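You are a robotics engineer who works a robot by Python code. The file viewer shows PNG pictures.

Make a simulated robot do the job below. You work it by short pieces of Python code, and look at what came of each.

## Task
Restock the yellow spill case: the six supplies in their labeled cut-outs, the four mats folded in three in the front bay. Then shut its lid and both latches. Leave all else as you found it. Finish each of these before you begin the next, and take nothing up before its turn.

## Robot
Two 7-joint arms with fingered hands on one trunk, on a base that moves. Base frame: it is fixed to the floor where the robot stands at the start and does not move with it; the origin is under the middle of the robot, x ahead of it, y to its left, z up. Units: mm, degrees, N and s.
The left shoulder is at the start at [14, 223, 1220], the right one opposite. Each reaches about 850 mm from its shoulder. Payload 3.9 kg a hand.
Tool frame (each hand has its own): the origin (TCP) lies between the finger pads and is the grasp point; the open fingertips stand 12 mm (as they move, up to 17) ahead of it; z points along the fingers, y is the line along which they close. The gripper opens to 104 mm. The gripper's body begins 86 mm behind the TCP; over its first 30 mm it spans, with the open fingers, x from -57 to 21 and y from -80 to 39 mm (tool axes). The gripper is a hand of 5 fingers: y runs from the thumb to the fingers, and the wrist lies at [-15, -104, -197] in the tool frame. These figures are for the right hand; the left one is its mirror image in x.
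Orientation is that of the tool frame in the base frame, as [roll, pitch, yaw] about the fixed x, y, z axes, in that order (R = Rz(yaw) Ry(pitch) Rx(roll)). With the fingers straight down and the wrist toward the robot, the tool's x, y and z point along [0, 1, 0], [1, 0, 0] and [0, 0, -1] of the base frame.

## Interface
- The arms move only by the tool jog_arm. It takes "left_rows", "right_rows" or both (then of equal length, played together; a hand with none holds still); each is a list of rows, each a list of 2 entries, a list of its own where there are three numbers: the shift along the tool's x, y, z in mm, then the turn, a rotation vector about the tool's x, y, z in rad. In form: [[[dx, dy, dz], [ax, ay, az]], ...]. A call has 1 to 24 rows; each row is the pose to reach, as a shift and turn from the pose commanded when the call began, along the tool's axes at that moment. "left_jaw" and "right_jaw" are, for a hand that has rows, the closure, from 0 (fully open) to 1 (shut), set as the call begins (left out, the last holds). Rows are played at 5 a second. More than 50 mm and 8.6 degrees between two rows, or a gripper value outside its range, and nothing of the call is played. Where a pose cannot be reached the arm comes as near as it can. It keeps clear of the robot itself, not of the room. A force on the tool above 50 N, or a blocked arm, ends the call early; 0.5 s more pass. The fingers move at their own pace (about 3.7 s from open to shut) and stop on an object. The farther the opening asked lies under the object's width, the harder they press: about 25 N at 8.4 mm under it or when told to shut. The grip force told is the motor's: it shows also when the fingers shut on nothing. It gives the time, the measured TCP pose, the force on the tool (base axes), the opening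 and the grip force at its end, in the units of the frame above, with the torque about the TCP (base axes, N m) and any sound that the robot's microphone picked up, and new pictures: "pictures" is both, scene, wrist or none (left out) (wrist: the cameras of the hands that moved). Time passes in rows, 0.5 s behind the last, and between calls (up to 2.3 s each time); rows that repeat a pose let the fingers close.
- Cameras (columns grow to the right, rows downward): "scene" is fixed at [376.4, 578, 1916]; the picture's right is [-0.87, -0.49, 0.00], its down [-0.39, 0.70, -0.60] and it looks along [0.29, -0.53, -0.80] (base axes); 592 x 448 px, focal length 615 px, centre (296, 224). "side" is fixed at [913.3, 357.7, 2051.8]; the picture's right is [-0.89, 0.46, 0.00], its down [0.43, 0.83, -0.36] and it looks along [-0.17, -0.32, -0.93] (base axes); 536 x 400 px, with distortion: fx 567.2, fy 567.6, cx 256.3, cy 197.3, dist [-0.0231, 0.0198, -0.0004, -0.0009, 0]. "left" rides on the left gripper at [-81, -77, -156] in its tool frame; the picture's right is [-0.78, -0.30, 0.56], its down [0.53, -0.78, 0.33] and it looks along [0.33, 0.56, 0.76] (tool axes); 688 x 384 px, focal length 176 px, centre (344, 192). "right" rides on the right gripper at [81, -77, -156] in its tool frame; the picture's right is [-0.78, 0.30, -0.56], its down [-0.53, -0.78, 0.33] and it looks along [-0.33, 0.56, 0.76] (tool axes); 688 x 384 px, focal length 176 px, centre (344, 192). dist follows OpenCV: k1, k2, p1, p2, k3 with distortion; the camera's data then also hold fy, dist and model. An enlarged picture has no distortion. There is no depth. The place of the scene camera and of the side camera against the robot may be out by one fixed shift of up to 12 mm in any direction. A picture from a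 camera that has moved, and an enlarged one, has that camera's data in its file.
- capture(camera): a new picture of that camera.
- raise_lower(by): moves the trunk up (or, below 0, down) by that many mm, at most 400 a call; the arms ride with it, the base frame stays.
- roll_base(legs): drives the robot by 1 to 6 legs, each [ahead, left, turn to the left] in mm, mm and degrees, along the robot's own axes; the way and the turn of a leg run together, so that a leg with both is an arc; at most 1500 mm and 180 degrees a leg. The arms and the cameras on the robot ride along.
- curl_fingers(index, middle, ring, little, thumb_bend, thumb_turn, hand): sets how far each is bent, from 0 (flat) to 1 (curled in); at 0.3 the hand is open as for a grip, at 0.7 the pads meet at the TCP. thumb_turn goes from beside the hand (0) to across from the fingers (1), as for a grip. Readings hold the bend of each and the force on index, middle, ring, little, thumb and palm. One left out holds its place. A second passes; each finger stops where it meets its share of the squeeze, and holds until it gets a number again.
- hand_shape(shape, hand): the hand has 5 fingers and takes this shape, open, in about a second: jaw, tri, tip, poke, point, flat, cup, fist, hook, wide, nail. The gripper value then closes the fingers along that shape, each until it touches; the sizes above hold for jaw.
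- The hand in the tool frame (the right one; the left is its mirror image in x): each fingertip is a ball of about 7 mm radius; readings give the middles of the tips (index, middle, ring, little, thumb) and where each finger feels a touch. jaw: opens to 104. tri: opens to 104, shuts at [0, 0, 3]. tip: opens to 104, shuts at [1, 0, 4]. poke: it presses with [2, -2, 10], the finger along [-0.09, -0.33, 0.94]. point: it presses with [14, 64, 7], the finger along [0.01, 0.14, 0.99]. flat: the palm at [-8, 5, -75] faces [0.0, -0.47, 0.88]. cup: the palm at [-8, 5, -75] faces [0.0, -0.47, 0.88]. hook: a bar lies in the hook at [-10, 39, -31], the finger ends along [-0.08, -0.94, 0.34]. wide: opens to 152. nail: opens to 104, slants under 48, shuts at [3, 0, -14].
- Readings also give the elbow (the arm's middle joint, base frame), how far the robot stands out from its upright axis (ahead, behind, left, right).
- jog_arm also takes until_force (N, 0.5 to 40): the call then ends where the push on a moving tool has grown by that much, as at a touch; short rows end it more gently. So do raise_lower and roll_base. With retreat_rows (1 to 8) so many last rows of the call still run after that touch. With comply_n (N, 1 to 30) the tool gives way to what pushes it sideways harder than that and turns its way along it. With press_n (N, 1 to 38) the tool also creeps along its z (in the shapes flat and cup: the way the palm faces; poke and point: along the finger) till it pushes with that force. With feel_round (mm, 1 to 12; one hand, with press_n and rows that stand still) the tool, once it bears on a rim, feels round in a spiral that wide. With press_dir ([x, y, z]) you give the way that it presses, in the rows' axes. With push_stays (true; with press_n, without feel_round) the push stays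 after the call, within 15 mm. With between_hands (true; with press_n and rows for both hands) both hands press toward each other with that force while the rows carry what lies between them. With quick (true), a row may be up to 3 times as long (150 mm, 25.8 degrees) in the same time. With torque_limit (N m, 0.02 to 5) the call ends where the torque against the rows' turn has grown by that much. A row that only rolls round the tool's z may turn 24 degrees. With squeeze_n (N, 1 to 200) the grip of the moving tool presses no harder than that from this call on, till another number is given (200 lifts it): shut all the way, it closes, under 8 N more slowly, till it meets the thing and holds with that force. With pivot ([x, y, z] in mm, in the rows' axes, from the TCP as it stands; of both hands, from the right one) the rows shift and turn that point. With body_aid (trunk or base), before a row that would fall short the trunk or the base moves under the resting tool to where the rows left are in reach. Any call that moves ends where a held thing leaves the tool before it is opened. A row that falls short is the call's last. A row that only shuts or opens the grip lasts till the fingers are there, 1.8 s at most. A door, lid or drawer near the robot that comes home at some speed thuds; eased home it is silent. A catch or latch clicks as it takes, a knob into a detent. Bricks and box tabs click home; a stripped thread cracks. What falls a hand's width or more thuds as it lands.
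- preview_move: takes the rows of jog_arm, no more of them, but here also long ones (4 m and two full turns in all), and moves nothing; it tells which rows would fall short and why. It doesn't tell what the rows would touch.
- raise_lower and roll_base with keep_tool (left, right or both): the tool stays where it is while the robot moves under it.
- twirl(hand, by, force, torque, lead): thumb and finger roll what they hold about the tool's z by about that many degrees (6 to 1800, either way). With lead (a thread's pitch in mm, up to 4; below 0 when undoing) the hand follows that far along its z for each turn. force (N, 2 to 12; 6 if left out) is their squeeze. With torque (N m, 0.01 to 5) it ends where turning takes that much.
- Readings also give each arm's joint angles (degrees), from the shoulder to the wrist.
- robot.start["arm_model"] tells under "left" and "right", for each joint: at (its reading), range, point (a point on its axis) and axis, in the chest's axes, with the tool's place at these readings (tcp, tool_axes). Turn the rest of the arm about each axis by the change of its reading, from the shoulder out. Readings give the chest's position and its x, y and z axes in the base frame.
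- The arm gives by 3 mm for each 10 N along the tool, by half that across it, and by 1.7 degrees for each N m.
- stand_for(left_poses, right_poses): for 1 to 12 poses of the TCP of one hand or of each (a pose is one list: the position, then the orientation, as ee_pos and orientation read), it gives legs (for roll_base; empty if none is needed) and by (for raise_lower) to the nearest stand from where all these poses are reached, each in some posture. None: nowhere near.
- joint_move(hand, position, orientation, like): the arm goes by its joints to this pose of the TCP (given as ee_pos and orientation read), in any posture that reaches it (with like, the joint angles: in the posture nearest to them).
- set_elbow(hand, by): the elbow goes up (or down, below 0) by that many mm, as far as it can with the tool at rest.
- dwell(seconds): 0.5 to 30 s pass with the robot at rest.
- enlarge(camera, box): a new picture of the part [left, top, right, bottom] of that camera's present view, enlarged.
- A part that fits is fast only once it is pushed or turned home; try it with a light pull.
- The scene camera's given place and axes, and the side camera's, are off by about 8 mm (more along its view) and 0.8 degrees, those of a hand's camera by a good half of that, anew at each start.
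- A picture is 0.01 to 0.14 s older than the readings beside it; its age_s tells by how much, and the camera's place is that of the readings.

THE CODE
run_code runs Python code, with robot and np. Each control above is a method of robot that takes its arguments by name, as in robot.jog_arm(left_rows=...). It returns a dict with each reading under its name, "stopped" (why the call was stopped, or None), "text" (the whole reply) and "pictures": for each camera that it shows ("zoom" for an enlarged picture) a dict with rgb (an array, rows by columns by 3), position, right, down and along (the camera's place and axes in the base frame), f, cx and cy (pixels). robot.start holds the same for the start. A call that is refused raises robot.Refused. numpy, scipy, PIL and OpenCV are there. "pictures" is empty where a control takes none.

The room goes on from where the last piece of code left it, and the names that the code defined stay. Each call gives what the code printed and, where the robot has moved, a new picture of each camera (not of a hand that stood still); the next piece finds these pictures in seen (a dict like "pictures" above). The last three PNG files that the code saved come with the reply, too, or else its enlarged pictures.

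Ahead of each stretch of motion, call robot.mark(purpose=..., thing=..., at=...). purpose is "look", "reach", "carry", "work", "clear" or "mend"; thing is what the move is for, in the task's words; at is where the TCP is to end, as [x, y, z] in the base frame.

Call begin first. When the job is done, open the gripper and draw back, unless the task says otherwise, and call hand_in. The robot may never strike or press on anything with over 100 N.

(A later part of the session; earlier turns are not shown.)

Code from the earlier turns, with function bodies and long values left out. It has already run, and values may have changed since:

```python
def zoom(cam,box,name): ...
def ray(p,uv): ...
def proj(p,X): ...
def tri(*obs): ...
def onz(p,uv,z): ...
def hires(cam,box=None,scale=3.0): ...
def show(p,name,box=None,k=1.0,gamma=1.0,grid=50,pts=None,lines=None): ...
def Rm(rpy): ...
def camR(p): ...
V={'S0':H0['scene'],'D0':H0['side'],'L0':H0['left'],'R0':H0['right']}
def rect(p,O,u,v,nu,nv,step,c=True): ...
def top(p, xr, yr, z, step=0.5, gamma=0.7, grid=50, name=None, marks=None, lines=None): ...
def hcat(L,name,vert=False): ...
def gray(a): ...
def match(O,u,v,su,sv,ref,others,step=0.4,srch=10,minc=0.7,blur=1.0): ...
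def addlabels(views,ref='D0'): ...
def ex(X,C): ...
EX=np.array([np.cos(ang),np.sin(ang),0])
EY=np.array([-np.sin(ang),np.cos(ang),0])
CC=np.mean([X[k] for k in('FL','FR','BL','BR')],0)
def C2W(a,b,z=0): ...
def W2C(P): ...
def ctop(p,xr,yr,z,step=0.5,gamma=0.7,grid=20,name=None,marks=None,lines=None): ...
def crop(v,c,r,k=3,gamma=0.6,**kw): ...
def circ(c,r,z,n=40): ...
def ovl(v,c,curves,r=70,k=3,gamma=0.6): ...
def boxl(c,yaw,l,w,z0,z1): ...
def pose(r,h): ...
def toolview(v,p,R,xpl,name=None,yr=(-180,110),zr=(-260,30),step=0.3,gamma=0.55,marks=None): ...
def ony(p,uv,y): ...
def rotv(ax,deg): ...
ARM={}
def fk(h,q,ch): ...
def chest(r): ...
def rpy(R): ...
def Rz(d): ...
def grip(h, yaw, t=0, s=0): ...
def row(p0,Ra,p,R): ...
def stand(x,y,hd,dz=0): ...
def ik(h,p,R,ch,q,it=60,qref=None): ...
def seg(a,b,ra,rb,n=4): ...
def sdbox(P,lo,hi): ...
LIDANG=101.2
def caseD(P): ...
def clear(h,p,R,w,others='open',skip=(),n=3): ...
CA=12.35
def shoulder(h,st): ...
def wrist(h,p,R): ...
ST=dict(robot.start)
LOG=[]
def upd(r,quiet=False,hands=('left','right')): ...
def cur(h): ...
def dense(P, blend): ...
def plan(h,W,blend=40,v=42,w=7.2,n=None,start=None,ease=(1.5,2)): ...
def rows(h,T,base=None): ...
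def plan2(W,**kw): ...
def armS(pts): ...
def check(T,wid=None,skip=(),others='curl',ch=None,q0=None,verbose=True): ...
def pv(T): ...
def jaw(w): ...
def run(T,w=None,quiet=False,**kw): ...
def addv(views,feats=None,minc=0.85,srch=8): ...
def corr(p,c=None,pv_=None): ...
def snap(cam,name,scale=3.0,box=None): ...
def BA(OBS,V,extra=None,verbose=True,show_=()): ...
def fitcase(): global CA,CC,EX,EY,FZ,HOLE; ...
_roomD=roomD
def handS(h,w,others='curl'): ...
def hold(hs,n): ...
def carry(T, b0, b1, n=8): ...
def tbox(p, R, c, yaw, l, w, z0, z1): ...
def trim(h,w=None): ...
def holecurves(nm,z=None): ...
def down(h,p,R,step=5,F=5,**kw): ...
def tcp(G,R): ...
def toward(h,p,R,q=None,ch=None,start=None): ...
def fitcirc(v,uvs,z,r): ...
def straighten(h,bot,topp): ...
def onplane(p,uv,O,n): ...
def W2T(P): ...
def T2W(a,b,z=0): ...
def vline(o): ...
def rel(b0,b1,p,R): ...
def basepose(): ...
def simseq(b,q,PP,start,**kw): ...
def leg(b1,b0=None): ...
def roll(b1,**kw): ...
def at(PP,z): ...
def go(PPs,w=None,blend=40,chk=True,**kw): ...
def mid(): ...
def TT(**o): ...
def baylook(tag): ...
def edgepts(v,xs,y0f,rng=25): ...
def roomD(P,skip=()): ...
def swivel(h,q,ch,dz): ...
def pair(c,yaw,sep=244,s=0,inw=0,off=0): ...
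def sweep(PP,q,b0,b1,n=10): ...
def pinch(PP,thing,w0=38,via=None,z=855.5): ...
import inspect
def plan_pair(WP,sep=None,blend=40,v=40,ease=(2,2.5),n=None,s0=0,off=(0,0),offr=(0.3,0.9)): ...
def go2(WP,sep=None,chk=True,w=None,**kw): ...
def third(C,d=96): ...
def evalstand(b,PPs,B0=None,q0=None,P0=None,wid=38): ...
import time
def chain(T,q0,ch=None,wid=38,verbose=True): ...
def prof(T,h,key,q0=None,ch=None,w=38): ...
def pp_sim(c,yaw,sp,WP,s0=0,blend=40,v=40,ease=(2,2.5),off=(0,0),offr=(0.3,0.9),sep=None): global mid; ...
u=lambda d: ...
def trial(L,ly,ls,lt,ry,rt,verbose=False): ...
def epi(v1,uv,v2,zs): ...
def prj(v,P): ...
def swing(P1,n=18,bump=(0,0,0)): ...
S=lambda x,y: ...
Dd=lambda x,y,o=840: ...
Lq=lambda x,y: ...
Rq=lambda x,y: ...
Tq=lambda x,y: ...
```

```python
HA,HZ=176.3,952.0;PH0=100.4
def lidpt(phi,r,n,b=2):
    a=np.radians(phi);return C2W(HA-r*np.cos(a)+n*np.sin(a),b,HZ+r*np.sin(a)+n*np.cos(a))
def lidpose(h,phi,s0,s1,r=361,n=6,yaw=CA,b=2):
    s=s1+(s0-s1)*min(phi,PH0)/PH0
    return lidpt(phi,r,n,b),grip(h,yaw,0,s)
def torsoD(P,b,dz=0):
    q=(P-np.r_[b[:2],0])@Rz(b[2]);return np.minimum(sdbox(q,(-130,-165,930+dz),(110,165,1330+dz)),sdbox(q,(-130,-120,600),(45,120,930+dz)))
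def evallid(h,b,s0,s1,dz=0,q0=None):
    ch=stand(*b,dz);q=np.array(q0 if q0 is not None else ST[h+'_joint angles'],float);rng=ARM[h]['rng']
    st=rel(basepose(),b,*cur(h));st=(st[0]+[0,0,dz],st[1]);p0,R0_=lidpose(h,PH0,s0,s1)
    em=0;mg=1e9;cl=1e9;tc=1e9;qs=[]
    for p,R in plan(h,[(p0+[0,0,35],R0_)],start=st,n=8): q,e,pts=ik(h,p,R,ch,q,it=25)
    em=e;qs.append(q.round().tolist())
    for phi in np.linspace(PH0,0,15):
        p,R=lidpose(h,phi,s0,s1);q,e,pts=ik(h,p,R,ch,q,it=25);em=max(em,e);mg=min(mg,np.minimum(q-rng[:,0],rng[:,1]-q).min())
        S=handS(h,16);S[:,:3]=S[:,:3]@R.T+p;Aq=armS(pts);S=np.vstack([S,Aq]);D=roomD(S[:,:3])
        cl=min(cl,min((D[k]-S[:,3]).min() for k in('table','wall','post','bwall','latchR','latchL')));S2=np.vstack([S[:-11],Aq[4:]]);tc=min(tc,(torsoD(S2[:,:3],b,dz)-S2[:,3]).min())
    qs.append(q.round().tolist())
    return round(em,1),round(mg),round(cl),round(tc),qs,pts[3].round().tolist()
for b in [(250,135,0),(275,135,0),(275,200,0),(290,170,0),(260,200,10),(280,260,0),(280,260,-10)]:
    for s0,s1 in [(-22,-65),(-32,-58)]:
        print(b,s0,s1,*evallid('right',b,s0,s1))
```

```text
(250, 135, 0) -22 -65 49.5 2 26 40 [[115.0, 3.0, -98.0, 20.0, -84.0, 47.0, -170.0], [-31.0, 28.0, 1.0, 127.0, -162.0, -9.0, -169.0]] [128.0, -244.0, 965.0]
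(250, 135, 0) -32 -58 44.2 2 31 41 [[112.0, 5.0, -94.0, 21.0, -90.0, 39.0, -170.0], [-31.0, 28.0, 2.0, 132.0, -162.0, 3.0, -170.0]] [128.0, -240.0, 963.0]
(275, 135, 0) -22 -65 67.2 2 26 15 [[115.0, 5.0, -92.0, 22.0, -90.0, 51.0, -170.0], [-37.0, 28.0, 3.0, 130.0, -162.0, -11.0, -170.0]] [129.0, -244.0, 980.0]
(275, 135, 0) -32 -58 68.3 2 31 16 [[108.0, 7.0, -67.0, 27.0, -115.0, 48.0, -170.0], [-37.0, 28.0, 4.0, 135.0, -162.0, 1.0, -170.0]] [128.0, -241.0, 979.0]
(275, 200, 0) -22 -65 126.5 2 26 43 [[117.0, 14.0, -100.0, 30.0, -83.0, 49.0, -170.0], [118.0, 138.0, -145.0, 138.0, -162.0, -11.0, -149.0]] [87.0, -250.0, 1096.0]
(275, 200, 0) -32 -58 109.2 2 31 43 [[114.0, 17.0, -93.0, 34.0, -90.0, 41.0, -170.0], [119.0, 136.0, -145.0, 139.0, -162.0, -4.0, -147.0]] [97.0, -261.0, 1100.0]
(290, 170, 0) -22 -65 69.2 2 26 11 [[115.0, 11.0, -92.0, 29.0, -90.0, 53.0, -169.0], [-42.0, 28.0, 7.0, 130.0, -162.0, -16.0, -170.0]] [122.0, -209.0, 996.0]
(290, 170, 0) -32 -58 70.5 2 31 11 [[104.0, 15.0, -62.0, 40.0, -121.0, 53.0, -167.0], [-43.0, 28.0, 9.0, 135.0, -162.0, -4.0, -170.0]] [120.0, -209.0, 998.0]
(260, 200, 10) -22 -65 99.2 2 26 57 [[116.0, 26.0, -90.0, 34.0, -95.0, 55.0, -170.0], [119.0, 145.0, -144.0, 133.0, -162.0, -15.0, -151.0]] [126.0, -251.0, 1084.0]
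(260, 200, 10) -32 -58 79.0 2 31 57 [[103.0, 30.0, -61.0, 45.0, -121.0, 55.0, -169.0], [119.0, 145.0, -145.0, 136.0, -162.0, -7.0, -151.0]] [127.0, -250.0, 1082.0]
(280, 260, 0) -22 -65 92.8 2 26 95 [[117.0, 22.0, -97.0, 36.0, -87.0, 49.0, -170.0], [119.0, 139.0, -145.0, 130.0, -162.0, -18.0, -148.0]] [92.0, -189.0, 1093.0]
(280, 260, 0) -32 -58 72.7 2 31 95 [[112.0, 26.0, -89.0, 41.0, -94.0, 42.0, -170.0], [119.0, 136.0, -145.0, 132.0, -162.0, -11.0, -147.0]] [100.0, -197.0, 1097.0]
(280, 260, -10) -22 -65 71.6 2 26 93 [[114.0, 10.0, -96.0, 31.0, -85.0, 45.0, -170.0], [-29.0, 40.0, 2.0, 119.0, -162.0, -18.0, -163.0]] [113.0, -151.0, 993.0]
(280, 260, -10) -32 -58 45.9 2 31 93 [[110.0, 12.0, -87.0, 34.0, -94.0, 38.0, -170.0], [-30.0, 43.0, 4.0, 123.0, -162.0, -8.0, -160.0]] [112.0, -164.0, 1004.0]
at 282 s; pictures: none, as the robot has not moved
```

```python
print(sorted({(round(l['robot x, y, heading'][0]),round(l['robot x, y, heading'][1]),round(l['robot x, y, heading'][2])) for l in LOG if 'robot x, y, heading' in l}), ST['robot x, y, heading'],basepose())
def lidR(h,s,dyaw): return rotv(EY,s)@grip(h,CA+dyaw,0,0)
def evallid2(b,back,s0,s1,dyaw,bb=28,h='left'):
    ch=stand(*b);q=np.array(ST[h+'_joint angles'],float);rng=ARM[h]['rng']
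    st=rel(basepose(),b,*cur(h));p0=lidpt(PH0,360,6,bb);R0_=lidR(h,s0,dyaw)
    mg=1e9;cl=1e9;tc=1e9;qs=[];em=0
    for p,R in plan(h,[(p0-EX*15+[0,0,32],R0_)],start=st,n=8): q,e,pts=ik(h,p,R,ch,q,it=25)
    em=e;qs.append(q.round().tolist());q,e,pts=ik(h,p0,R0_,ch,q)
    b2=(b[0]-EX[0]*back,b[1]-EX[1]*back,b[2]);ch=stand(*b2);c=W2C(p0-EX*back);ph1=np.degrees(np.arctan2(c[2]-HZ,HA-c[0]))+1
    for phi in np.linspace(ph1,0,12):
        p=lidpt(phi,361,6,bb);R=lidR(h,s1+(s0-s1)*phi/ph1,dyaw);q,e,pts=ik(h,p,R,ch,q,it=25);em=max(em,e);mg=min(mg,np.minimum(q-rng[:,0],rng[:,1]-q).min())
        S=handS(h,16);S[:,:3]=S[:,:3]@R.T+p;Aq=armS(pts);S=np.vstack([S,Aq]);D=roomD(S[:,:3])
        cl=min(cl,min((D[k]-S[:,3]).min() for k in('table','wall','post','bwall','latchR','latchL')));S2=np.vstack([S[:-11],Aq[4:]]);tc=min(tc,(torsoD(S2[:,:3],b2)-S2[:,3]).min())
    qs.append(q.round().tolist())
    return round(em,1),round(mg),round(cl),round(tc),round(ph1),qs,pts[3].round().tolist()
print(np.allclose(lidR('left',-30,0),grip('left',CA,0,-30),atol=1e-6))
for b in [(285,135,0),(285,90,0),(285,110,-12),(295,70,-10)]:
    for s0,dy in [(-28,0),(-28,-14),(-36,0)]:
        print(b,s0,dy,*evallid2(b,150,s0,-62,dy))
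```

```text
[(3, 139, 0), (140, 481, 29), (150, 486, 5), (175, 138, 0), (176, 140, 0), (179, 140, 0), (181, 142, 0), (182, 454, 7), (216, 608, 23), (260, 147, 6)] [175.7, 140.2, 0.1] [179.4 136.9   0. ]
True
(285, 135, 0) -28 0 60.7 2 46 106 78 [[114.0, -21.0, -90.0, 16.0, 53.0, -62.0, 55.0], [66.0, -19.0, -116.0, 71.0, -19.0, -113.0, 111.0]] [423.0, 203.0, 1083.0]
(285, 135, 0) -28 -14 50.4 2 52 103 78 [[114.0, -21.0, -90.0, 12.0, 62.0, -55.0, 37.0], [78.0, -21.0, -129.0, 78.0, -2.0, -110.0, 112.0]] [442.0, 195.0, 1141.0]
(285, 135, 0) -36 0 44.2 2 46 106 78 [[112.0, -21.0, -90.0, 19.0, 43.0, -60.0, 61.0], [62.0, -18.0, -112.0, 71.0, -25.0, -111.0, 108.0]] [418.0, 210.0, 1067.0]
(285, 90, 0) -28 0 40.1 2 46 106 78 [[114.0, -21.0, -90.0, 10.0, 56.0, -60.0, 49.0], [84.0, -21.0, -135.0, 81.0, 12.0, -113.0, 134.0]] [449.0, 151.0, 1170.0]
(285, 90, 0) -28 -14 36.8 2 52 103 78 [[114.0, -21.0, -93.0, 4.0, 70.0, -55.0, 29.0], [87.0, -21.0, -138.0, 87.0, 10.0, -113.0, 125.0]] [452.0, 152.0, 1186.0]
(285, 90, 0) -36 0 23.0 2 46 106 78 [[113.0, -21.0, -90.0, 12.0, 47.0, -58.0, 56.0], [84.0, -21.0, -135.0, 81.0, 12.0, -113.0, 134.0]] [449.0, 151.0, 1170.0]
(285, 110, -12) -28 0 32.1 2 46 132 78 [[115.0, -14.0, -98.0, 7.0, 60.0, -65.0, 49.0], [94.0, -21.0, -145.0, 87.0, 35.0, -113.0, 149.0]] [467.0, 105.0, 1220.0]
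(285, 110, -12) -28 -14 14.9 2 52 125 78 [[117.0, -2.0, -97.0, 28.0, 62.0, -64.0, 43.0], [95.0, -21.0, -145.0, 91.0, 30.0, -112.0, 137.0]] [467.0, 105.0, 1226.0]
(285, 110, -12) -36 0 31.7 2 46 132 78 [[117.0, -2.0, -103.0, 36.0, 51.0, -69.0, 68.0], [94.0, -21.0, -145.0, 87.0, 35.0, -113.0, 149.0]] [467.0, 105.0, 1220.0]
(295, 70, -10) -28 0 37.1 2 46 112 78 [[118.0, 0.0, -99.0, 35.0, 58.0, -71.0, 60.0], [98.0, -21.0, -145.0, 94.0, 39.0, -113.0, 153.0]] [475.0, 77.0, 1243.0]
(295, 70, -10) -28 -14 30.6 2 52 105 78 [[118.0, 6.0, -97.0, 41.0, 61.0, -65.0, 47.0], [99.0, -20.0, -145.0, 98.0, 33.0, -113.0, 140.0]] [477.0, 80.0, 1246.0]
(295, 70, -10) -36 0 40.5 2 46 112 78 [[118.0, 5.0, -103.0, 48.0, 50.0, -70.0, 71.0], [98.0, -21.0, -144.0, 94.0, 40.0, -112.0, 152.0]] [475.0, 77.0, 1245.0]
at 282 s; pictures: none, as the robot has not moved
```

```python
def lidR(h,s,t): return rotv(EY,s)@grip(h,CA,t,0)
def evallid3(h,b,back,s0,s1,t0,t1,bb,dz=0):
    ch=stand(*b,dz);q=np.array(ST[h+'_joint angles'],float);rng=ARM[h]['rng']
    st=rel(basepose(),b,*cur(h));st=(st[0]+[0,0,dz],st[1]);p0=lidpt(PH0,360,6,bb);R0_=lidR(h,s0,t0)
    mg=1e9;cl=1e9;tc=1e9;qs=[]
    for p,R in plan(h,[(p0-EX*12+[0,0,30],R0_)],start=st,n=6): q,e,pts=ik(h,p,R,ch,q,it=20)
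    em=e;qs.append(q.round().tolist())
    if em>2: return None
    q,e,pts=ik(h,p0,R0_,ch,q);mg=np.minimum(q-rng[:,0],rng[:,1]-q).min()
    b2=(b[0]-EX[0]*back,b[1]-EX[1]*back,b[2]);ch=stand(*b2,dz);c=W2C(p0-EX*back);ph1=np.degrees(np.arctan2(c[2]-HZ,HA-c[0]))+1
    for phi in np.linspace(ph1,0,9):
        k=phi/ph1;p=lidpt(phi,361,6,bb);R=lidR(h,s1+(s0-s1)*k,t1+(t0-t1)*k);q,e,pts=ik(h,p,R,ch,q,it=20);em=max(em,e);mg=min(mg,np.minimum(q-rng[:,0],rng[:,1]-q).min())
        if em>2: return None
    S=handS(h,16);S[:,:3]=S[:,:3]@R.T+p;Aq=armS(pts);S=np.vstack([S,Aq]);D=roomD(S[:,:3])
    cl=min((D[k]-S[:,3]).min() for k in('table','wall','post','bwall','latchR','latchL'));S2=np.vstack([S[:-11],Aq[4:]]);tc=(torsoD(S2[:,:3],b2,dz)-S2[:,3]).min()
    qs.append(q.round().tolist())
    return round(mg),round(cl),round(tc),qs,pts[3].round().tolist()
t0_=time.time();out=[]
for b in [(270,135,0),(285,135,-12),(275,150,8),(285,80,-8),(285,110,-22)]:
  for s0 in(-22,-34):
    for s1 in(-50,-62):
      for h,ts,bb in(('left',[(-20,-20),(-30,-35),(-15,-40)],25),('right',[(0,25),(0,-25),(15,35),(-15,-35),(0,0)],0)):
        for t0,t1 in ts:
            o=evallid3(h,b,150,s0,s1,t0,t1,bb)
            if o: out.append((o[0],h,b,s0,s1,t0,t1,o[1:]))
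print(time.time()-t0_,len(out))
for h in('left','right'):
    for o in sorted([o for o in out if o[1]==h],key=lambda o:-o[0])[:14]: print(o)
```

```text
3.59769868850708 35
(19, 'left', (285, 80, -8), -34, -50, -15, -40, (23, 123, [[115.0, 8.0, -96.0, 49.0, 51.0, -58.0, 74.0], [79.0, 14.0, -128.0, 107.0, -28.0, -96.0, 148.0]], [501.0, 289.0, 1143.0]))
(18, 'left', (285, 80, -8), -34, -50, -30, -35, (28, 119, [[111.0, 17.0, -91.0, 58.0, 49.0, -48.0, 81.0], [75.0, 15.0, -121.0, 107.0, -27.0, -97.0, 139.0]], [496.0, 293.0, 1123.0]))
(17, 'left', (285, 80, -8), -22, -50, -30, -35, (28, 119, [[112.0, 11.0, -86.0, 45.0, 65.0, -54.0, 66.0], [77.0, 14.0, -124.0, 107.0, -26.0, -98.0, 141.0]], [499.0, 287.0, 1132.0]))
(15, 'left', (285, 135, -12), -34, -50, -15, -40, (23, 131, [[115.0, 4.0, -97.0, 44.0, 50.0, -60.0, 75.0], [82.0, 7.0, -130.0, 102.0, -19.0, -100.0, 151.0]], [517.0, 273.0, 1156.0]))
(14, 'left', (285, 135, -12), -34, -50, -30, -35, (28, 128, [[112.0, 14.0, -93.0, 56.0, 47.0, -51.0, 85.0], [78.0, 7.0, -124.0, 102.0, -19.0, -101.0, 143.0]], [513.0, 278.0, 1138.0]))
(13, 'left', (285, 135, -12), -22, -50, -30, -35, (28, 128, [[112.0, 9.0, -87.0, 42.0, 62.0, -55.0, 70.0], [80.0, 6.0, -126.0, 102.0, -16.0, -102.0, 145.0]], [515.0, 270.0, 1147.0]))
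(13, 'left', (285, 80, -8), -34, -62, -30, -35, (21, 120, [[111.0, 17.0, -91.0, 58.0, 49.0, -48.0, 81.0], [72.0, 13.0, -125.0, 102.0, -38.0, -102.0, 137.0]], [491.0, 280.0, 1107.0]))
(13, 'left', (285, 80, -8), -34, -62, -15, -40, (13, 125, [[115.0, 8.0, -96.0, 49.0, 51.0, -58.0, 74.0], [77.0, 11.0, -133.0, 102.0, -36.0, -102.0, 146.0]], [499.0, 270.0, 1132.0]))
(12, 'left', (285, 80, -8), -22, -62, -30, -35, (21, 120, [[112.0, 11.0, -86.0, 45.0, 65.0, -54.0, 66.0], [74.0, 11.0, -128.0, 102.0, -36.0, -103.0, 139.0]], [494.0, 273.0, 1116.0]))
(11, 'left', (285, 80, -8), -22, -50, -15, -40, (23, 123, [[115.0, -1.0, -90.0, 26.0, 66.0, -62.0, 55.0], [80.0, 14.0, -129.0, 107.0, -27.0, -96.0, 149.0]], [503.0, 286.0, 1147.0]))
(11, 'left', (285, 80, -8), -22, -62, -15, -40, (13, 125, [[115.0, -1.0, -90.0, 26.0, 66.0, -62.0, 55.0], [78.0, 10.0, -134.0, 102.0, -35.0, -103.0, 147.0]], [500.0, 265.0, 1137.0]))
(9, 'left', (285, 135, -12), -34, -62, -30, -35, (21, 128, [[112.0, 14.0, -93.0, 56.0, 47.0, -51.0, 85.0], [76.0, 4.0, -129.0, 96.0, -28.0, -106.0, 140.0]], [506.0, 263.0, 1122.0]))
(9, 'left', (285, 135, -12), -34, -62, -15, -40, (13, 132, [[115.0, 4.0, -97.0, 44.0, 50.0, -60.0, 75.0], [80.0, 3.0, -136.0, 97.0, -26.0, -106.0, 149.0]], [511.0, 253.0, 1144.0]))
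(7, 'left', (285, 135, -12), -22, -62, -30, -35, (21, 128, [[112.0, 9.0, -87.0, 42.0, 62.0, -55.0, 70.0], [77.0, 3.0, -131.0, 96.0, -25.0, -108.0, 143.0]], [508.0, 254.0, 1132.0]))
(2, 'right', (270, 135, 0), -34, -50, 0, -25, (53, 177, [[103.0, 12.0, -62.0, 39.0, -124.0, 49.0, -164.0], [9.0, 48.0, -28.0, 109.0, -161.0, 1.0, -138.0]], [189.0, -355.0, 997.0]))
(2, 'right', (270, 135, 0), -34, -62, 0, -25, (44, 170, [[103.0, 12.0, -62.0, 39.0, -124.0, 49.0, -164.0], [5.0, 42.0, -25.0, 103.0, -162.0, -14.0, -147.0]], [176.0, -331.0, 972.0]))
(2, 'right', (275, 150, 8), -34, -50, 0, -25, (53, 160, [[101.0, 29.0, -62.0, 57.0, -128.0, 56.0, -156.0], [-10.0, 50.0, -9.0, 114.0, -161.0, -1.0, -137.0]], [187.0, -350.0, 1008.0]))
(2, 'right', (275, 150, 8), -34, -50, -15, -35, (34, 181, [[98.0, 30.0, -56.0, 52.0, -111.0, 51.0, -166.0], [-5.0, 58.0, -17.0, 107.0, -162.0, -14.0, -125.0]], [212.0, -371.0, 1039.0]))
(2, 'right', (275, 150, 8), -34, -62, 0, -25, (44, 154, [[101.0, 29.0, -62.0, 57.0, -128.0, 56.0, -156.0], [-11.0, 44.0, -8.0, 108.0, -162.0, -16.0, -146.0]], [175.0, -327.0, 982.0]))
(2, 'right', (275, 150, 8), -34, -62, -15, -35, (25, 176, [[98.0, 30.0, -56.0, 52.0, -111.0, 51.0, -166.0], [-5.0, 51.0, -16.0, 101.0, -161.0, -27.0, -136.0]], [205.0, -351.0, 1010.0]))
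at 282 s; pictures: none, as the robot has not moved
```

```python
snap('scene','Sl',6.0,[305,285,365,335]);snap('scene','Sr',6.0,[340,180,395,225]);snap('side','Dl',6.0,[305,175,355,225])
hcat([show(V['Sl'],None,None,2,gamma=0.6),show(V['Sr'],None,None,2,gamma=0.6),show(V['Dl'],None,None,2,gamma=0.6)],'a')
hcat([show(V['Lo13'],None,[1730,300,2064,560],2.5,gamma=0.6),show(V['Ro13'],None,[0,300,380,600],2.2,gamma=0.6)],'b')
hcat([show(V['Lu9'],None,[990,820,1260,1152],2.3,gamma=0.6),show(V['Ru9'],None,[850,860,1120,1152],2.3,gamma=0.6)],'c')
```

```text
at 282 s; pictures: a.png, b.png, c.png
```

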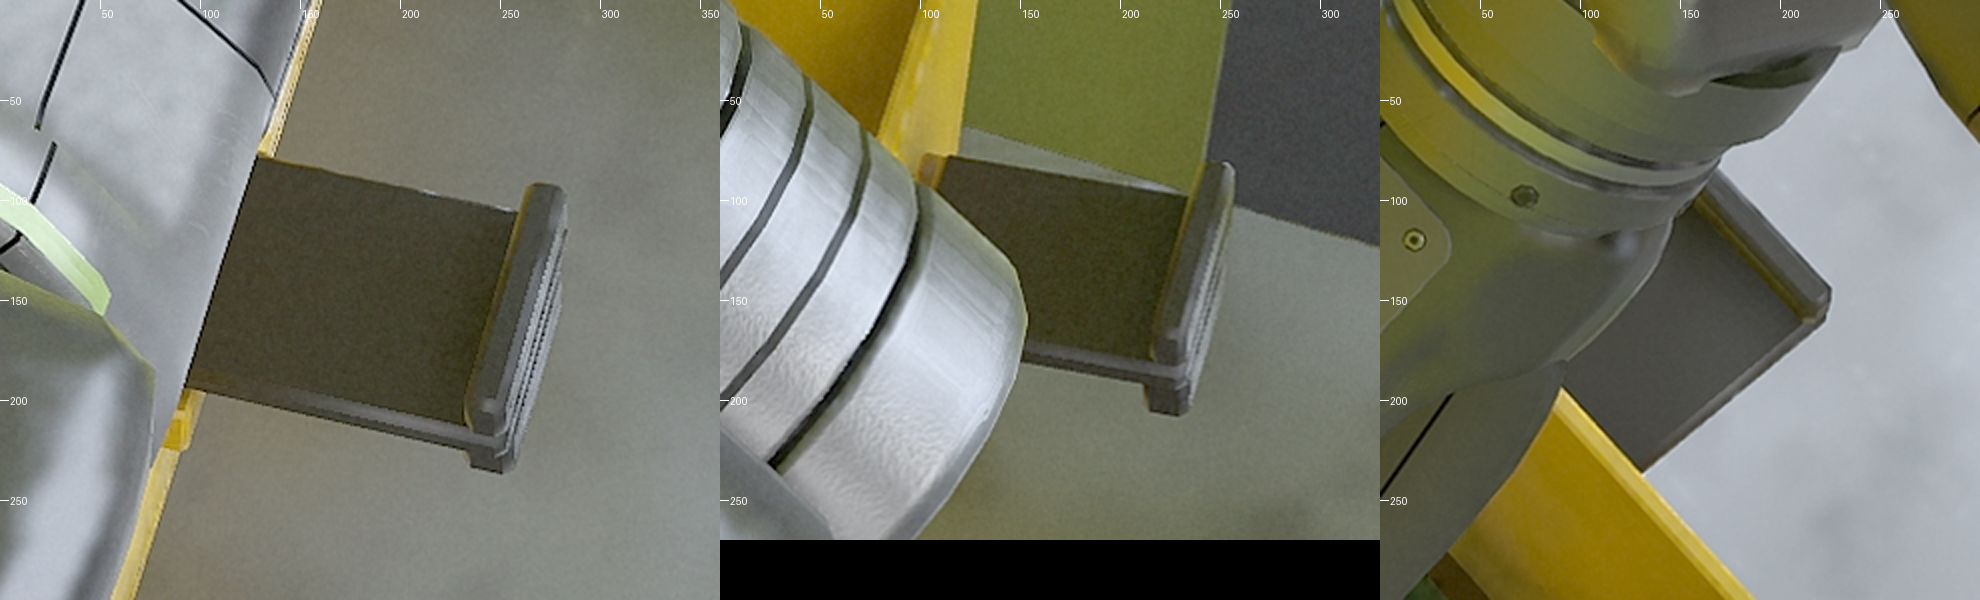

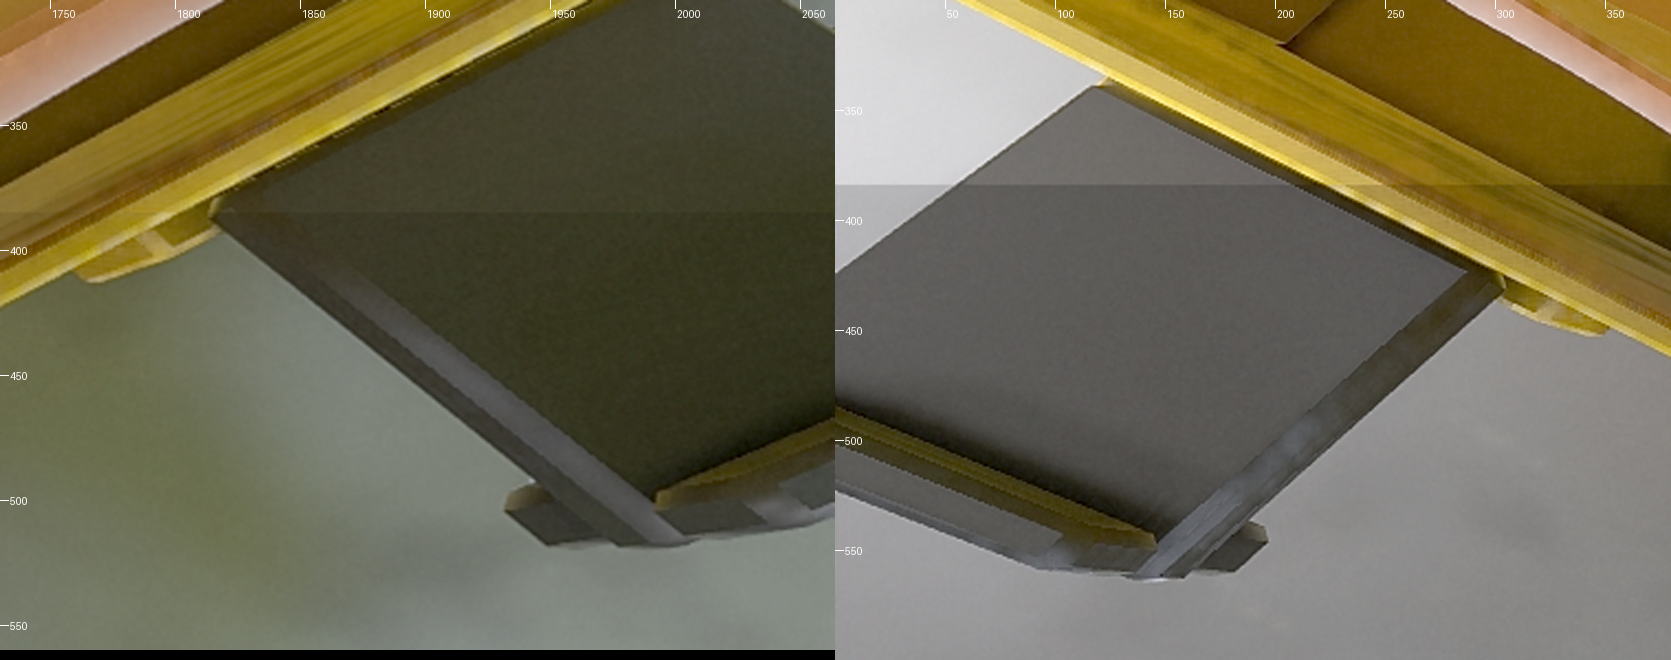

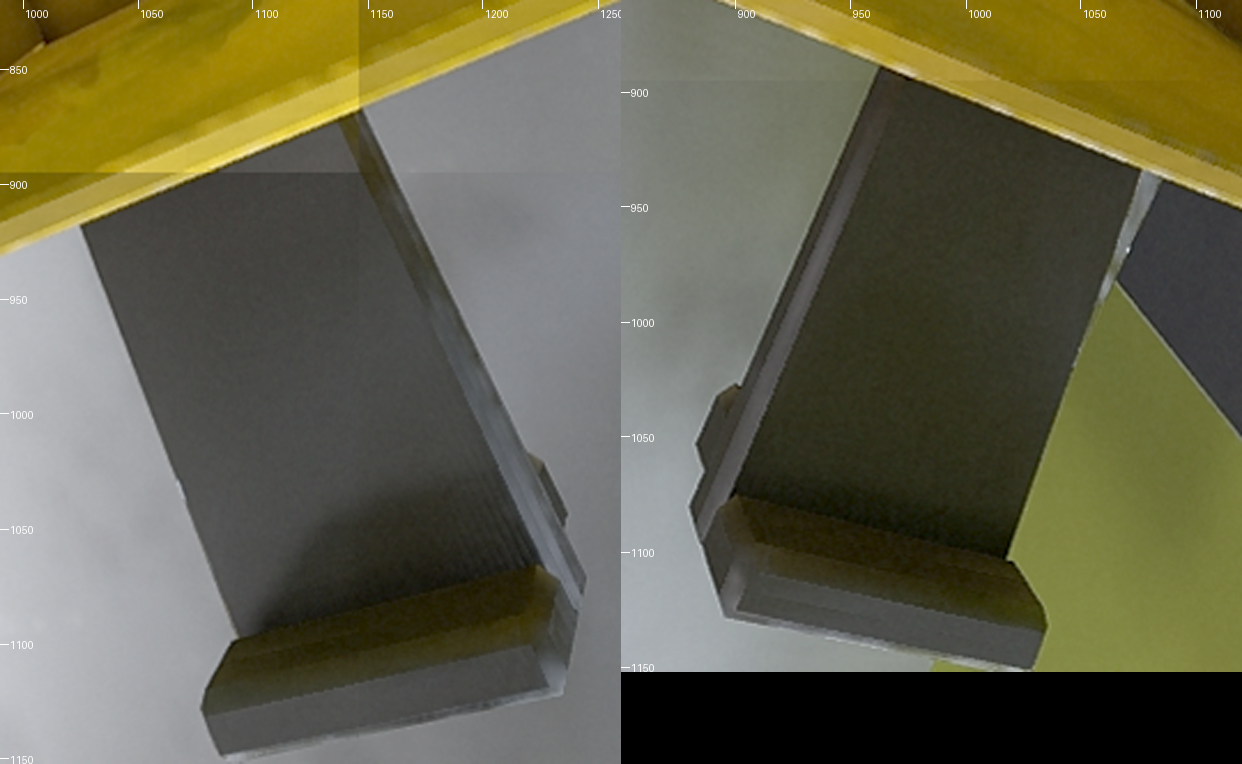

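```python
def lidD(P,phi):
    Q=np.c_[(P-CC)@EX,(P-CC)@EY,P[:,2]];a=np.radians(phi);uu=np.array([-np.cos(a),np.sin(a)]);nn=np.array([np.sin(a),np.cos(a)]);q=Q[:,[0,2]]-[HA,HZ];q=np.c_[q@uu,Q[:,1],q@nn]
    return np.minimum(sdbox(q,(4,-200,0),(352,200,12)),sdbox(q,(350,-43,1),(373.5,47,11)))
B1=(283,118,-8);BACK=150;B2=(B1[0]-EX[0]*BACK,B1[1]-EX[1]*BACK,B1[2]);B=basepose()
S0,S1,T0,T1,BB=-30,-55,-27,-35,28
PG=(lidpt(PH0,355,5,BB),lidR('left',S0,T0));PPre=(PG[0]-EX*14+[0,0,42],PG[1])
RP=(C2W(-290,-115,1005),grip('right',2,0,-15))
W={'left':[(C2W(-40,110,1130),grip('left',CA,-8,-10)),rel(B1,B,*PPre)],'right':[rel(B2,B,*RP)]}
T=plan2(W,v=40,blend=60);q=check(T,{'left':46,'right':30});pv(T)
sweep({h:T[h][-1] for h in T},q,B,B1)
TD={'left':plan('left',[PG],start=PPre,v=12),'right':[rel(B2,B1,*RP)]};q=check(TD,{'left':46,'right':30},ch=stand(*B1),q0=q)
def hs(h,p,R,w):
    S=handS(h,w);S[:,:3]=S[:,:3]@R.T+p;return S
print('descent',[round((lidD(hs('left',p,R,46)[:,:3],PH0)-hs('left',p,R,46)[:,3]).min(),1) for p,R in TD['left']])
S_=hs('left',*PG,22);d=lidD(S_[:,:3],PH0)-S_[:,3];print('cage thumb',d[:9].round(1),'fingers',d[9:27].round(1),'rest',d[27:].min().round(1))
def arc(p0,n=22,phiend=0):
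    c=W2C(p0);ph1=np.degrees(np.arctan2(c[2]-HZ,HA-c[0]));r1=np.hypot(c[2]-HZ,HA-c[0]);out=[]
    k=np.arange(n)+0.5;sp=np.minimum(1,np.minimum((k+0.4)/2.5,(n-k+0.2)/6.0));uu=np.cumsum(sp)/sp.sum()
    e=W2C(lidpt(phiend,357.5,10.5,BB));ph2=np.degrees(np.arctan2(e[2]-HZ,HA-e[0]));r2=np.hypot(e[2]-HZ,HA-e[0])
    for x in uu: out.append((lidpt(ph1+(ph2-ph1)*x,r1+(r2-r1)*min(1,2*x),0,c[1]+(BB-c[1])*x),lidR('left',S0+(S1-S0)*x,T0+(T1-T0)*x)))
    return out
TA={'left':arc(PG[0]-EX*BACK),'right':[RP]};LID0=LIDANG;q=check(TA,{'left':22,'right':30},ch=stand(*B2),q0=q,skip=())
for p,R in TA['left'][::3]+[TA['left'][-1]]:
    S_=hs('left',p,R,22);c=W2C(p);ph=np.degrees(np.arctan2(c[2]-HZ,HA-c[0]))
    f=ph+3
    while f>-3 and (lidD(S_[:9,:3],f)-S_[:9,3]).min()>0 or f>ph-0.5: f-=0.05
    d=lidD(S_[:,:3],f)-S_[:,3];tp=W2C(S_[0,:3]);print(round(ph,1),'lid rests at',round(f,1),'thumb r',round(np.hypot(tp[2]-HZ,HA-tp[0]),1),'fing',d[9:27].min().round(1),'rest',d[27:].min().round(1),'front',(roomD(S_[:,:3])['front']-S_[:,3]).min().round(1))
```

```text
left n 12 ikerr 0.0 q [113.   7. -90.  46.  55. -52.  74.] elbow [ 497.  381. 1343.] [((69, 11), 'lid'), ((101, 0), 'lw'), ((102, 0), 'front'), ((115, 0), 'latchL'), ((126, 11), 'bwall')]
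right n 12 ikerr 0.1 q [  63.   69.  -69.  132. -145.   61. -119.] elbow [ 314. -386. 1161.] [((44, 8), 'front'), ((57, 11), 'wall'), ((76, 5), 'latchR'), ((94, 0), 'rw'), ((100, 0), 'post')]
arm-arm 17
preview: ['every row is in reach']
 sweep left [(37, 'lid'), (41, 'bwall'), (322, 'table')]
 sweep right [(21, 'wall'), (36, 'front'), (50, 'latchR')]
left n 6 ikerr 0.2 q [109.   8. -92.  48.  52. -49.  78.] elbow [ 639.  322. 1323.] [((9, 5), 'lid'), ((25, 5), 'bwall'), ((322, 5), 'table'), ((326, 5), 'back'), ((330, 5), 'front')]
right n 1 ikerr 0.0 q [  62.   69.  -69.  132. -145.   61. -118.] elbow [ 343. -419. 1163.] [((21, 0), 'wall'), ((38, 0), 'front'), ((52, 0), 'latchR'), ((82, 0), 'rw'), ((113, 0), 'post')]
arm-arm 316
descent [np.float64(22.7), np.float64(15.1), np.float64(10.1), np.float64(8.0), np.float64(8.1), np.float64(8.6)]
cage thumb [-0.5  9.2 18.8 18.8 29.5 39.8 36.8 46.9 59. ] fingers [-0.1  2.2  2.2  8.5 17.2 17.2 25.1 35.4 48.3  5.2  8.5  8.5 11.3 18.4 18.4 24.  33.3 46. ] rest 9.1
left n 22 ikerr 0.0 q [  78.    6. -126.  100.  -24. -100.  142.] elbow [ 497.  281. 1136.] [((6, 20), 'front'), ((28, 21), 'latchL'), ((82, 21), 'table'), ((90, 21), 'lw'), ((126, 0), 'lid')]
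right n 1 ikerr 0.0 q [  62.   69.  -69.  132. -145.   61. -118.] elbow [ 196. -450. 1163.] [((25, 0), 'wall'), ((69, 0), 'latchR'), ((98, 0), 'front'), ((121, 0), 'rw'), ((147, 0), 'table')]
arm-arm 18
75.4 lid rests at 73.9 thumb r 350.5 fing 8.2 rest 11.2 front 401.3
64.1 lid rests at 62.4 thumb r 352.8 fing 9.6 rest 11.6 front 347.7
51.8 lid rests at 49.9 thumb r 355.4 fing 9.8 rest 11.9 front 282.7
39.5 lid rests at 37.6 thumb r 358.1 fing 8.7 rest 12.1 front 214.1
27.1 lid rests at 25.3 thumb r 360.7 fing 6.6 rest 10.3 front 142.1
14.8 lid rests at 13.1 thumb r 363.3 fing 3.9 rest 8.1 front 68.6
5.2 lid rests at 3.7 thumb r 365.2 fing 0.5 rest 5.5 front 13.0
1.7 lid rests at 0.3 thumb r 365.9 fing -0.8 rest 4.5 front 6.0
1.7 lid rests at 0.3 thumb r 365.9 fing -0.8 rest 4.5 front 6.0
at 282 s; pictures: scene, side
```

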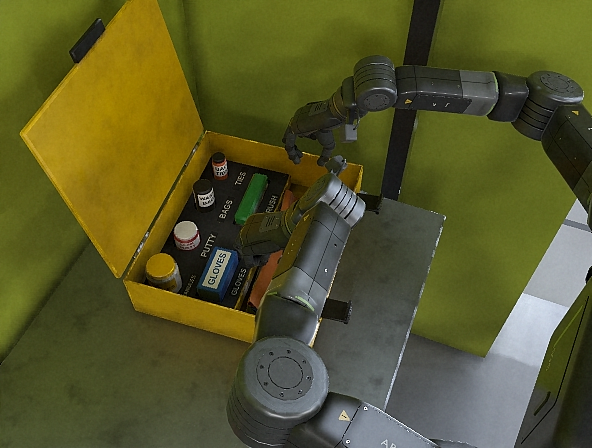

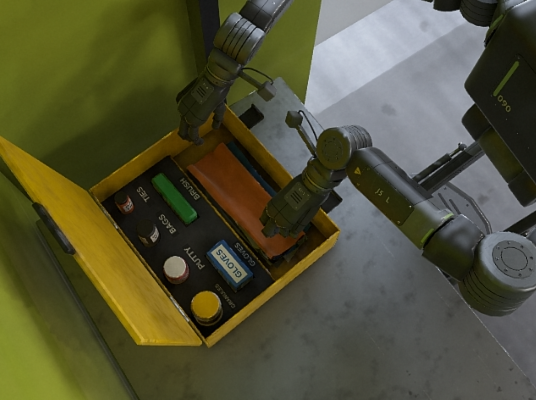

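```python
for B1,RP in [((286,140,-7),(C2W(-285,-115,1005),grip('right',2,0,-15))),((286,140,-7),(C2W(-280,-120,990),grip('right',4,0,5))),((288,135,-5),(C2W(-280,-120,990),grip('right',4,0,5)))]:
    print(B1);B2=(B1[0]-EX[0]*BACK,B1[1]-EX[1]*BACK,B1[2])
    W={'left':[(C2W(-40,125,1130),grip('left',CA,-8,-10)),rel(B1,B,*PPre)],'right':[rel(B2,B,*RP)]}
    T=plan2(W,v=40,blend=60);q=check(T,{'left':46,'right':30})
    sweep({h:T[h][-1] for h in T},q,B,B1)
    TD={'left':plan('left',[PG],start=PPre,v=12),'right':[rel(B2,B1,*RP)]};q=check(TD,{'left':46,'right':30},ch=stand(*B1),q0=q,verbose=False)
    TA={'left':arc(PG[0]-EX*BACK),'right':[RP]};q=check(TA,{'left':24,'right':30},ch=stand(*B2),q0=q)
    print('table a of base',W2T(np.r_[B1[:2],0])[0], 'leg',np.hypot(B1[0]-518,B1[1]+274))
```

```text
(286, 140, -7)
left n 12 ikerr 0.1 q [113.   2. -89.  40.  56. -51.  73.] elbow [ 497.  349. 1342.] [((75, 11), 'lid'), ((100, 0), 'lw'), ((102, 0), 'front'), ((115, 0), 'latchL'), ((130, 11), 'bwall')]
right n 12 ikerr 0.1 q [  62.   74.  -69.  131. -143.   57. -121.] elbow [ 291. -396. 1172.] [((45, 8), 'front'), ((50, 11), 'wall'), ((68, 6), 'latchR'), ((93, 0), 'rw'), ((100, 0), 'post')]
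arm-arm 20
 sweep left [(37, 'lid'), (41, 'bwall'), (321, 'table')]
 sweep right [(36, 'front'), (39, 'wall'), (50, 'latchR')]
left n 22 ikerr 0.0 q [  79.    1. -127.   97.  -21. -100.  143.] elbow [ 495.  278. 1141.] [((7, 21), 'front'), ((28, 21), 'latchL'), ((82, 21), 'table'), ((90, 21), 'lw'), ((126, 0), 'lid')]
right n 1 ikerr 0.0 q [  61.   74.  -69.  131. -143.   57. -120.] elbow [ 185. -434. 1174.] [((44, 0), 'wall'), ((66, 0), 'latchR'), ((94, 0), 'front'), ((118, 0), 'rw'), ((147, 0), 'table')]
arm-arm 15
table a of base -147.87663531521534 leg 474.5734927279441
(286, 140, -7)
left n 12 ikerr 0.1 q [113.   2. -89.  40.  56. -51.  73.] elbow [ 497.  349. 1342.] [((75, 11), 'lid'), ((100, 0), 'lw'), ((102, 0), 'front'), ((115, 0), 'latchL'), ((130, 11), 'bwall')]
right n 12 ikerr 0.1 q [  71.   65.  -70.  117. -118.   71. -138.] elbow [ 344. -374. 1171.] [((25, 11), 'front'), ((57, 11), 'latchR'), ((66, 11), 'wall'), ((93, 0), 'rw'), ((100, 0), 'post')]
arm-arm 20
 sweep left [(37, 'lid'), (41, 'bwall'), (321, 'table')]
 sweep right [(25, 'front'), (44, 'latchR'), (47, 'wall')]
left n 22 ikerr 0.0 q [  79.    1. -127.   97.  -21. -100.  143.] elbow [ 495.  278. 1141.] [((7, 21), 'front'), ((28, 21), 'latchL'), ((82, 21), 'table'), ((90, 21), 'lw'), ((126, 0), 'lid')]
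right n 1 ikerr 0.0 q [  71.   65.  -71.  117. -118.   70. -138.] elbow [ 240. -419. 1173.] [((34, 0), 'wall'), ((44, 0), 'latchR'), ((74, 0), 'front'), ((96, 0), 'rw'), ((135, 0), 'table')]
arm-arm 20
table a of base -147.87663531521534 leg 474.5734927279441
(288, 135, -5)
left n 12 ikerr 0.1 q [113.  -1. -89.  38.  57. -50.  71.] elbow [ 497.  335. 1341.] [((81, 11), 'lid'), ((100, 0), 'lw'), ((102, 0), 'front'), ((114, 0), 'latchL'), ((135, 11), 'bwall')]
right n 12 ikerr 0.2 q [  70.   67.  -70.  119. -118.   71. -136.] elbow [ 330. -381. 1174.] [((25, 11), 'front'), ((50, 9), 'latchR'), ((60, 11), 'wall'), ((92, 0), 'rw'), ((100, 0), 'post')]
arm-arm 20
 sweep left [(37, 'lid'), (41, 'bwall'), (323, 'table')]
 sweep right [(24, 'front'), (39, 'wall'), (43, 'latchR')]
left n 22 ikerr 0.1 q [  79.   -0. -127.   97.  -21.  -99.  143.] elbow [ 490.  280. 1141.] [((7, 21), 'front'), ((28, 21), 'latchL'), ((82, 21), 'table'), ((90, 21), 'lw'), ((126, 0), 'lid')]
right n 1 ikerr 0.0 q [  70.   67.  -70.  119. -118.   70. -136.] elbow [ 246. -426. 1176.] [((26, 0), 'wall'), ((44, 0), 'latchR'), ((74, 0), 'front'), ((96, 0), 'rw'), ((135, 0), 'table')]
arm-arm 20
table a of base -146.52816947304203 leg 469.23448296134416
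at 282 s; pictures: none, as the robot has not moved
```

```python
B1=(286,140,-7);B2=(B1[0]-EX[0]*BACK,B1[1]-EX[1]*BACK,B1[2]);RP=(C2W(-287,-118,1003),grip('right',3,0,-6))
robot.mark(purpose='reach',thing='lid of the spill case',at=PG[0].tolist())
W={'left':[(C2W(-40,125,1130),grip('left',CA,-8,-10)),rel(B1,B,*PPre)],'right':[rel(B2,B,*RP)]}
T=plan2(W,v=40,blend=60);q=check(T,{'left':46,'right':30});r=pv(T)
if 'every row' in r['text']:
    r=run(T,{'left':46})
    if not r['stopped']: r=roll(B1)
    print(W2C(cur('left')[0]),W2C(PPre[0]))
    snap('left','Lc1');snap('scene','Sc1',5.0,[0,0,170,130]);snap('side','Dc1',5.0,[0,150,160,310])
    hcat([show(V['Lc1'],None,[850,450,1450,1000],1.2,gamma=0.65),show(V['Sc1'],None,gamma=0.65)],'a')
```

```text
left n 12 ikerr 0.1 q [113.   2. -89.  40.  56. -51.  73.] elbow [ 497.  349. 1342.] [((75, 11), 'lid'), ((100, 0), 'lw'), ((102, 0), 'front'), ((115, 0), 'latchL'), ((130, 11), 'bwall')]
right n 12 ikerr 0.1 q [  67.   71.  -69.  126. -129.   63. -130.] elbow [ 310. -390. 1174.] [((42, 11), 'front'), ((54, 11), 'wall'), ((68, 6), 'latchR'), ((93, 0), 'rw'), ((100, 0), 'post')]
arm-arm 20
preview: ['every row is in reach']
t 284.3 stopped: None
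  left [927.5, 136.3, 1340.8] [147.7, 23.2, 94.7] F [-1.2, -0.1, -1.2] w 44.3 g 0.1 ff [0.0, 0.0, 0.0, 0.0, 0.1, 0.1] q [112.4, 1.6, -88.4, 39.7, 56.4, -51.4, 71.3] el [497.0, 351.0, 1341.0]
  right [626.9, -123.1, 1002.6] [174.0, 0.3, 99.7] F [-0.3, 0.5, 0.4] w 28.1 g 0.0 ff [0.1, 0.0, 0.0, 0.0, 0.1, 0.0] q [66.9, 70.8, -68.9, 126.1, -129.4, 63.5, -129.3] el [310.0, -387.0, 1175.0]
   * left joints allow a turn about the tool's z of : [40.0, -20.0]
   * right joints allow a turn about the tool's z of : [320.0, -20.0]
t 286.3 stopped: None
  left [1029.9, 48.7, 1342.2] [147.3, 23.4, 87.7] F [-0.6, -0.3, -1.0] w 44.3 g 0.1 ff [0.1, 0.1, 0.0, 0.0, 0.0, 0.1] q [112.5, 1.7, -88.5, 40.1, 55.9, -51.3, 72.0] el [629.0, 315.0, 1341.0]
  right [699.8, -172.1, 1003.2] [174.0, 0.3, 92.8] F [-0.4, 0.1, 0.3] w 28.1 g 0.0 ff [0.0, 0.0, 0.0, 0.1, 0.1, 0.1] q [66.9, 70.9, -68.9, 126.2, -129.3, 63.5, -129.3] el [353.0, -396.0, 1175.0]
base [287.  140.2  -6.9] [790.0, 350.0, 280.0, 600.0]
[ 234.3   28.7 1342.2] [ 231.3   28.  1342.3]
at 286 s; pictures: scene, right, left, side, a.png
```

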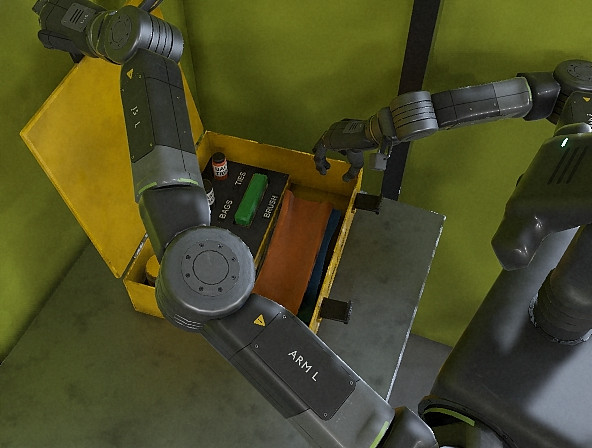

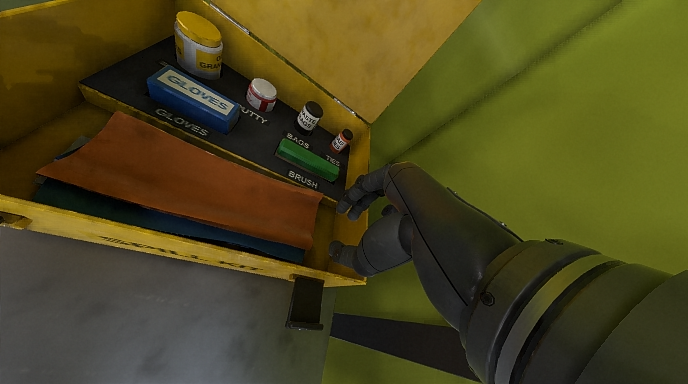

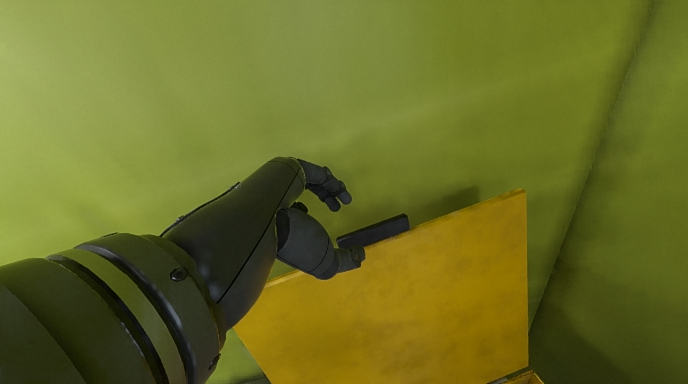

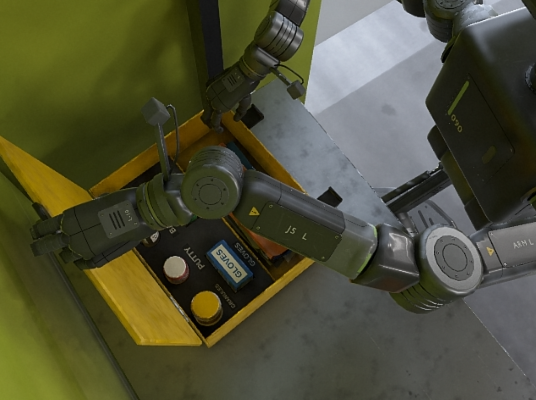

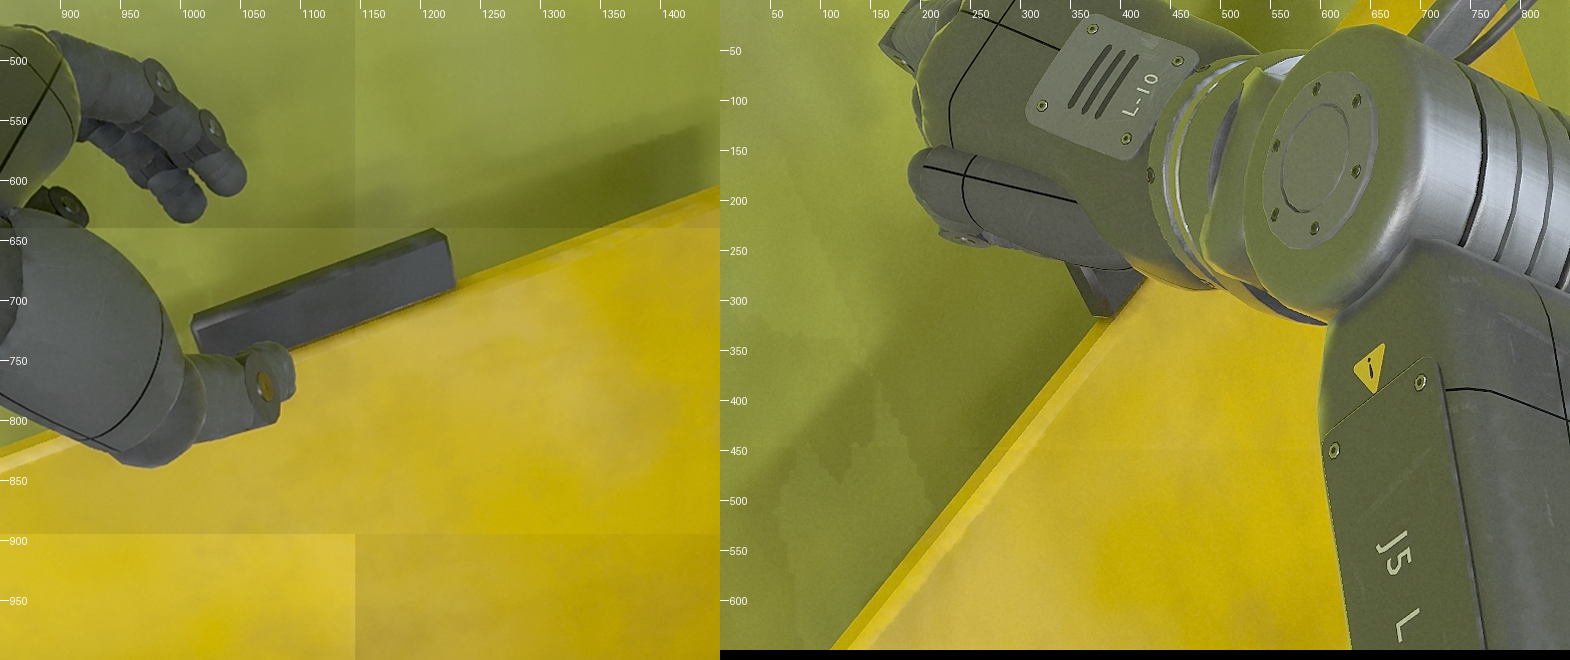

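```python
Lq=lambda x,y:(850+x/1.2,450+y/1.2)
for n,P,uv in [('top-right inner',C2W(243.9,-40,1316.7),Lq(445,242)),('base-right',C2W(241.1,-41.8,1299.4),Lq(455,288)),('top-left',C2W(243.7,44.8,1317),Lq(196,329))]:
    print(n,prj('Lc1',P),np.round(uv))
print(TT(St=(428/1.4,168/1.4),Dt=((1066-840)/1.4,200/1.4),Lc1=Lq(445,242)),TT(St=(467/1.4,246/1.4),Dt=((1113-840)/1.4,212/1.4),Lc1=Lq(455,288)))
print(ST['left_fingertips'],ST['left_width'])
print([ (l['left_width'],l['left_fingertips']) for l in LOG if 'left_fingertips' in l and 20<l.get('left_width',0)<25][-2:])
```

```text
top-right inner [1215.  653.] [1221.  652.]
base-right [1228.  689.] [1229.  690.]
top-left [1013.  726.] [1013.  724.]
([1054.8, -17.8, 1315.5], [244.6, -41.6, 1315.5], [0.6, 1.8, 1.3]) ([1051.3, -19.1, 1299.1], [241.0, -42.1, 1299.1], [0.5, 0.4, 0.4])
[[-9.1, 29.6, 4.1], [8.0, 29.8, 4.0], [25.1, -6.9, -55.9], [36.5, -8.4, -60.9], [-0.2, -31.3, 2.9]] 44.3
[(22.0, [[-9.0, 17.6, 4.7], [9.0, 18.1, 4.7], [24.4, -7.8, -54.9], [37.2, -8.5, -62.6], [0.3, -19.5, 3.0]]), (22.7, [[-8.8, 19.0, 3.8], [9.4, 19.4, 3.7], [25.4, -6.8, -57.1], [36.6, -7.5, -61.9], [0.1, -19.6, 2.6]])]
at 286 s; pictures: none, as the robot has not moved
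```

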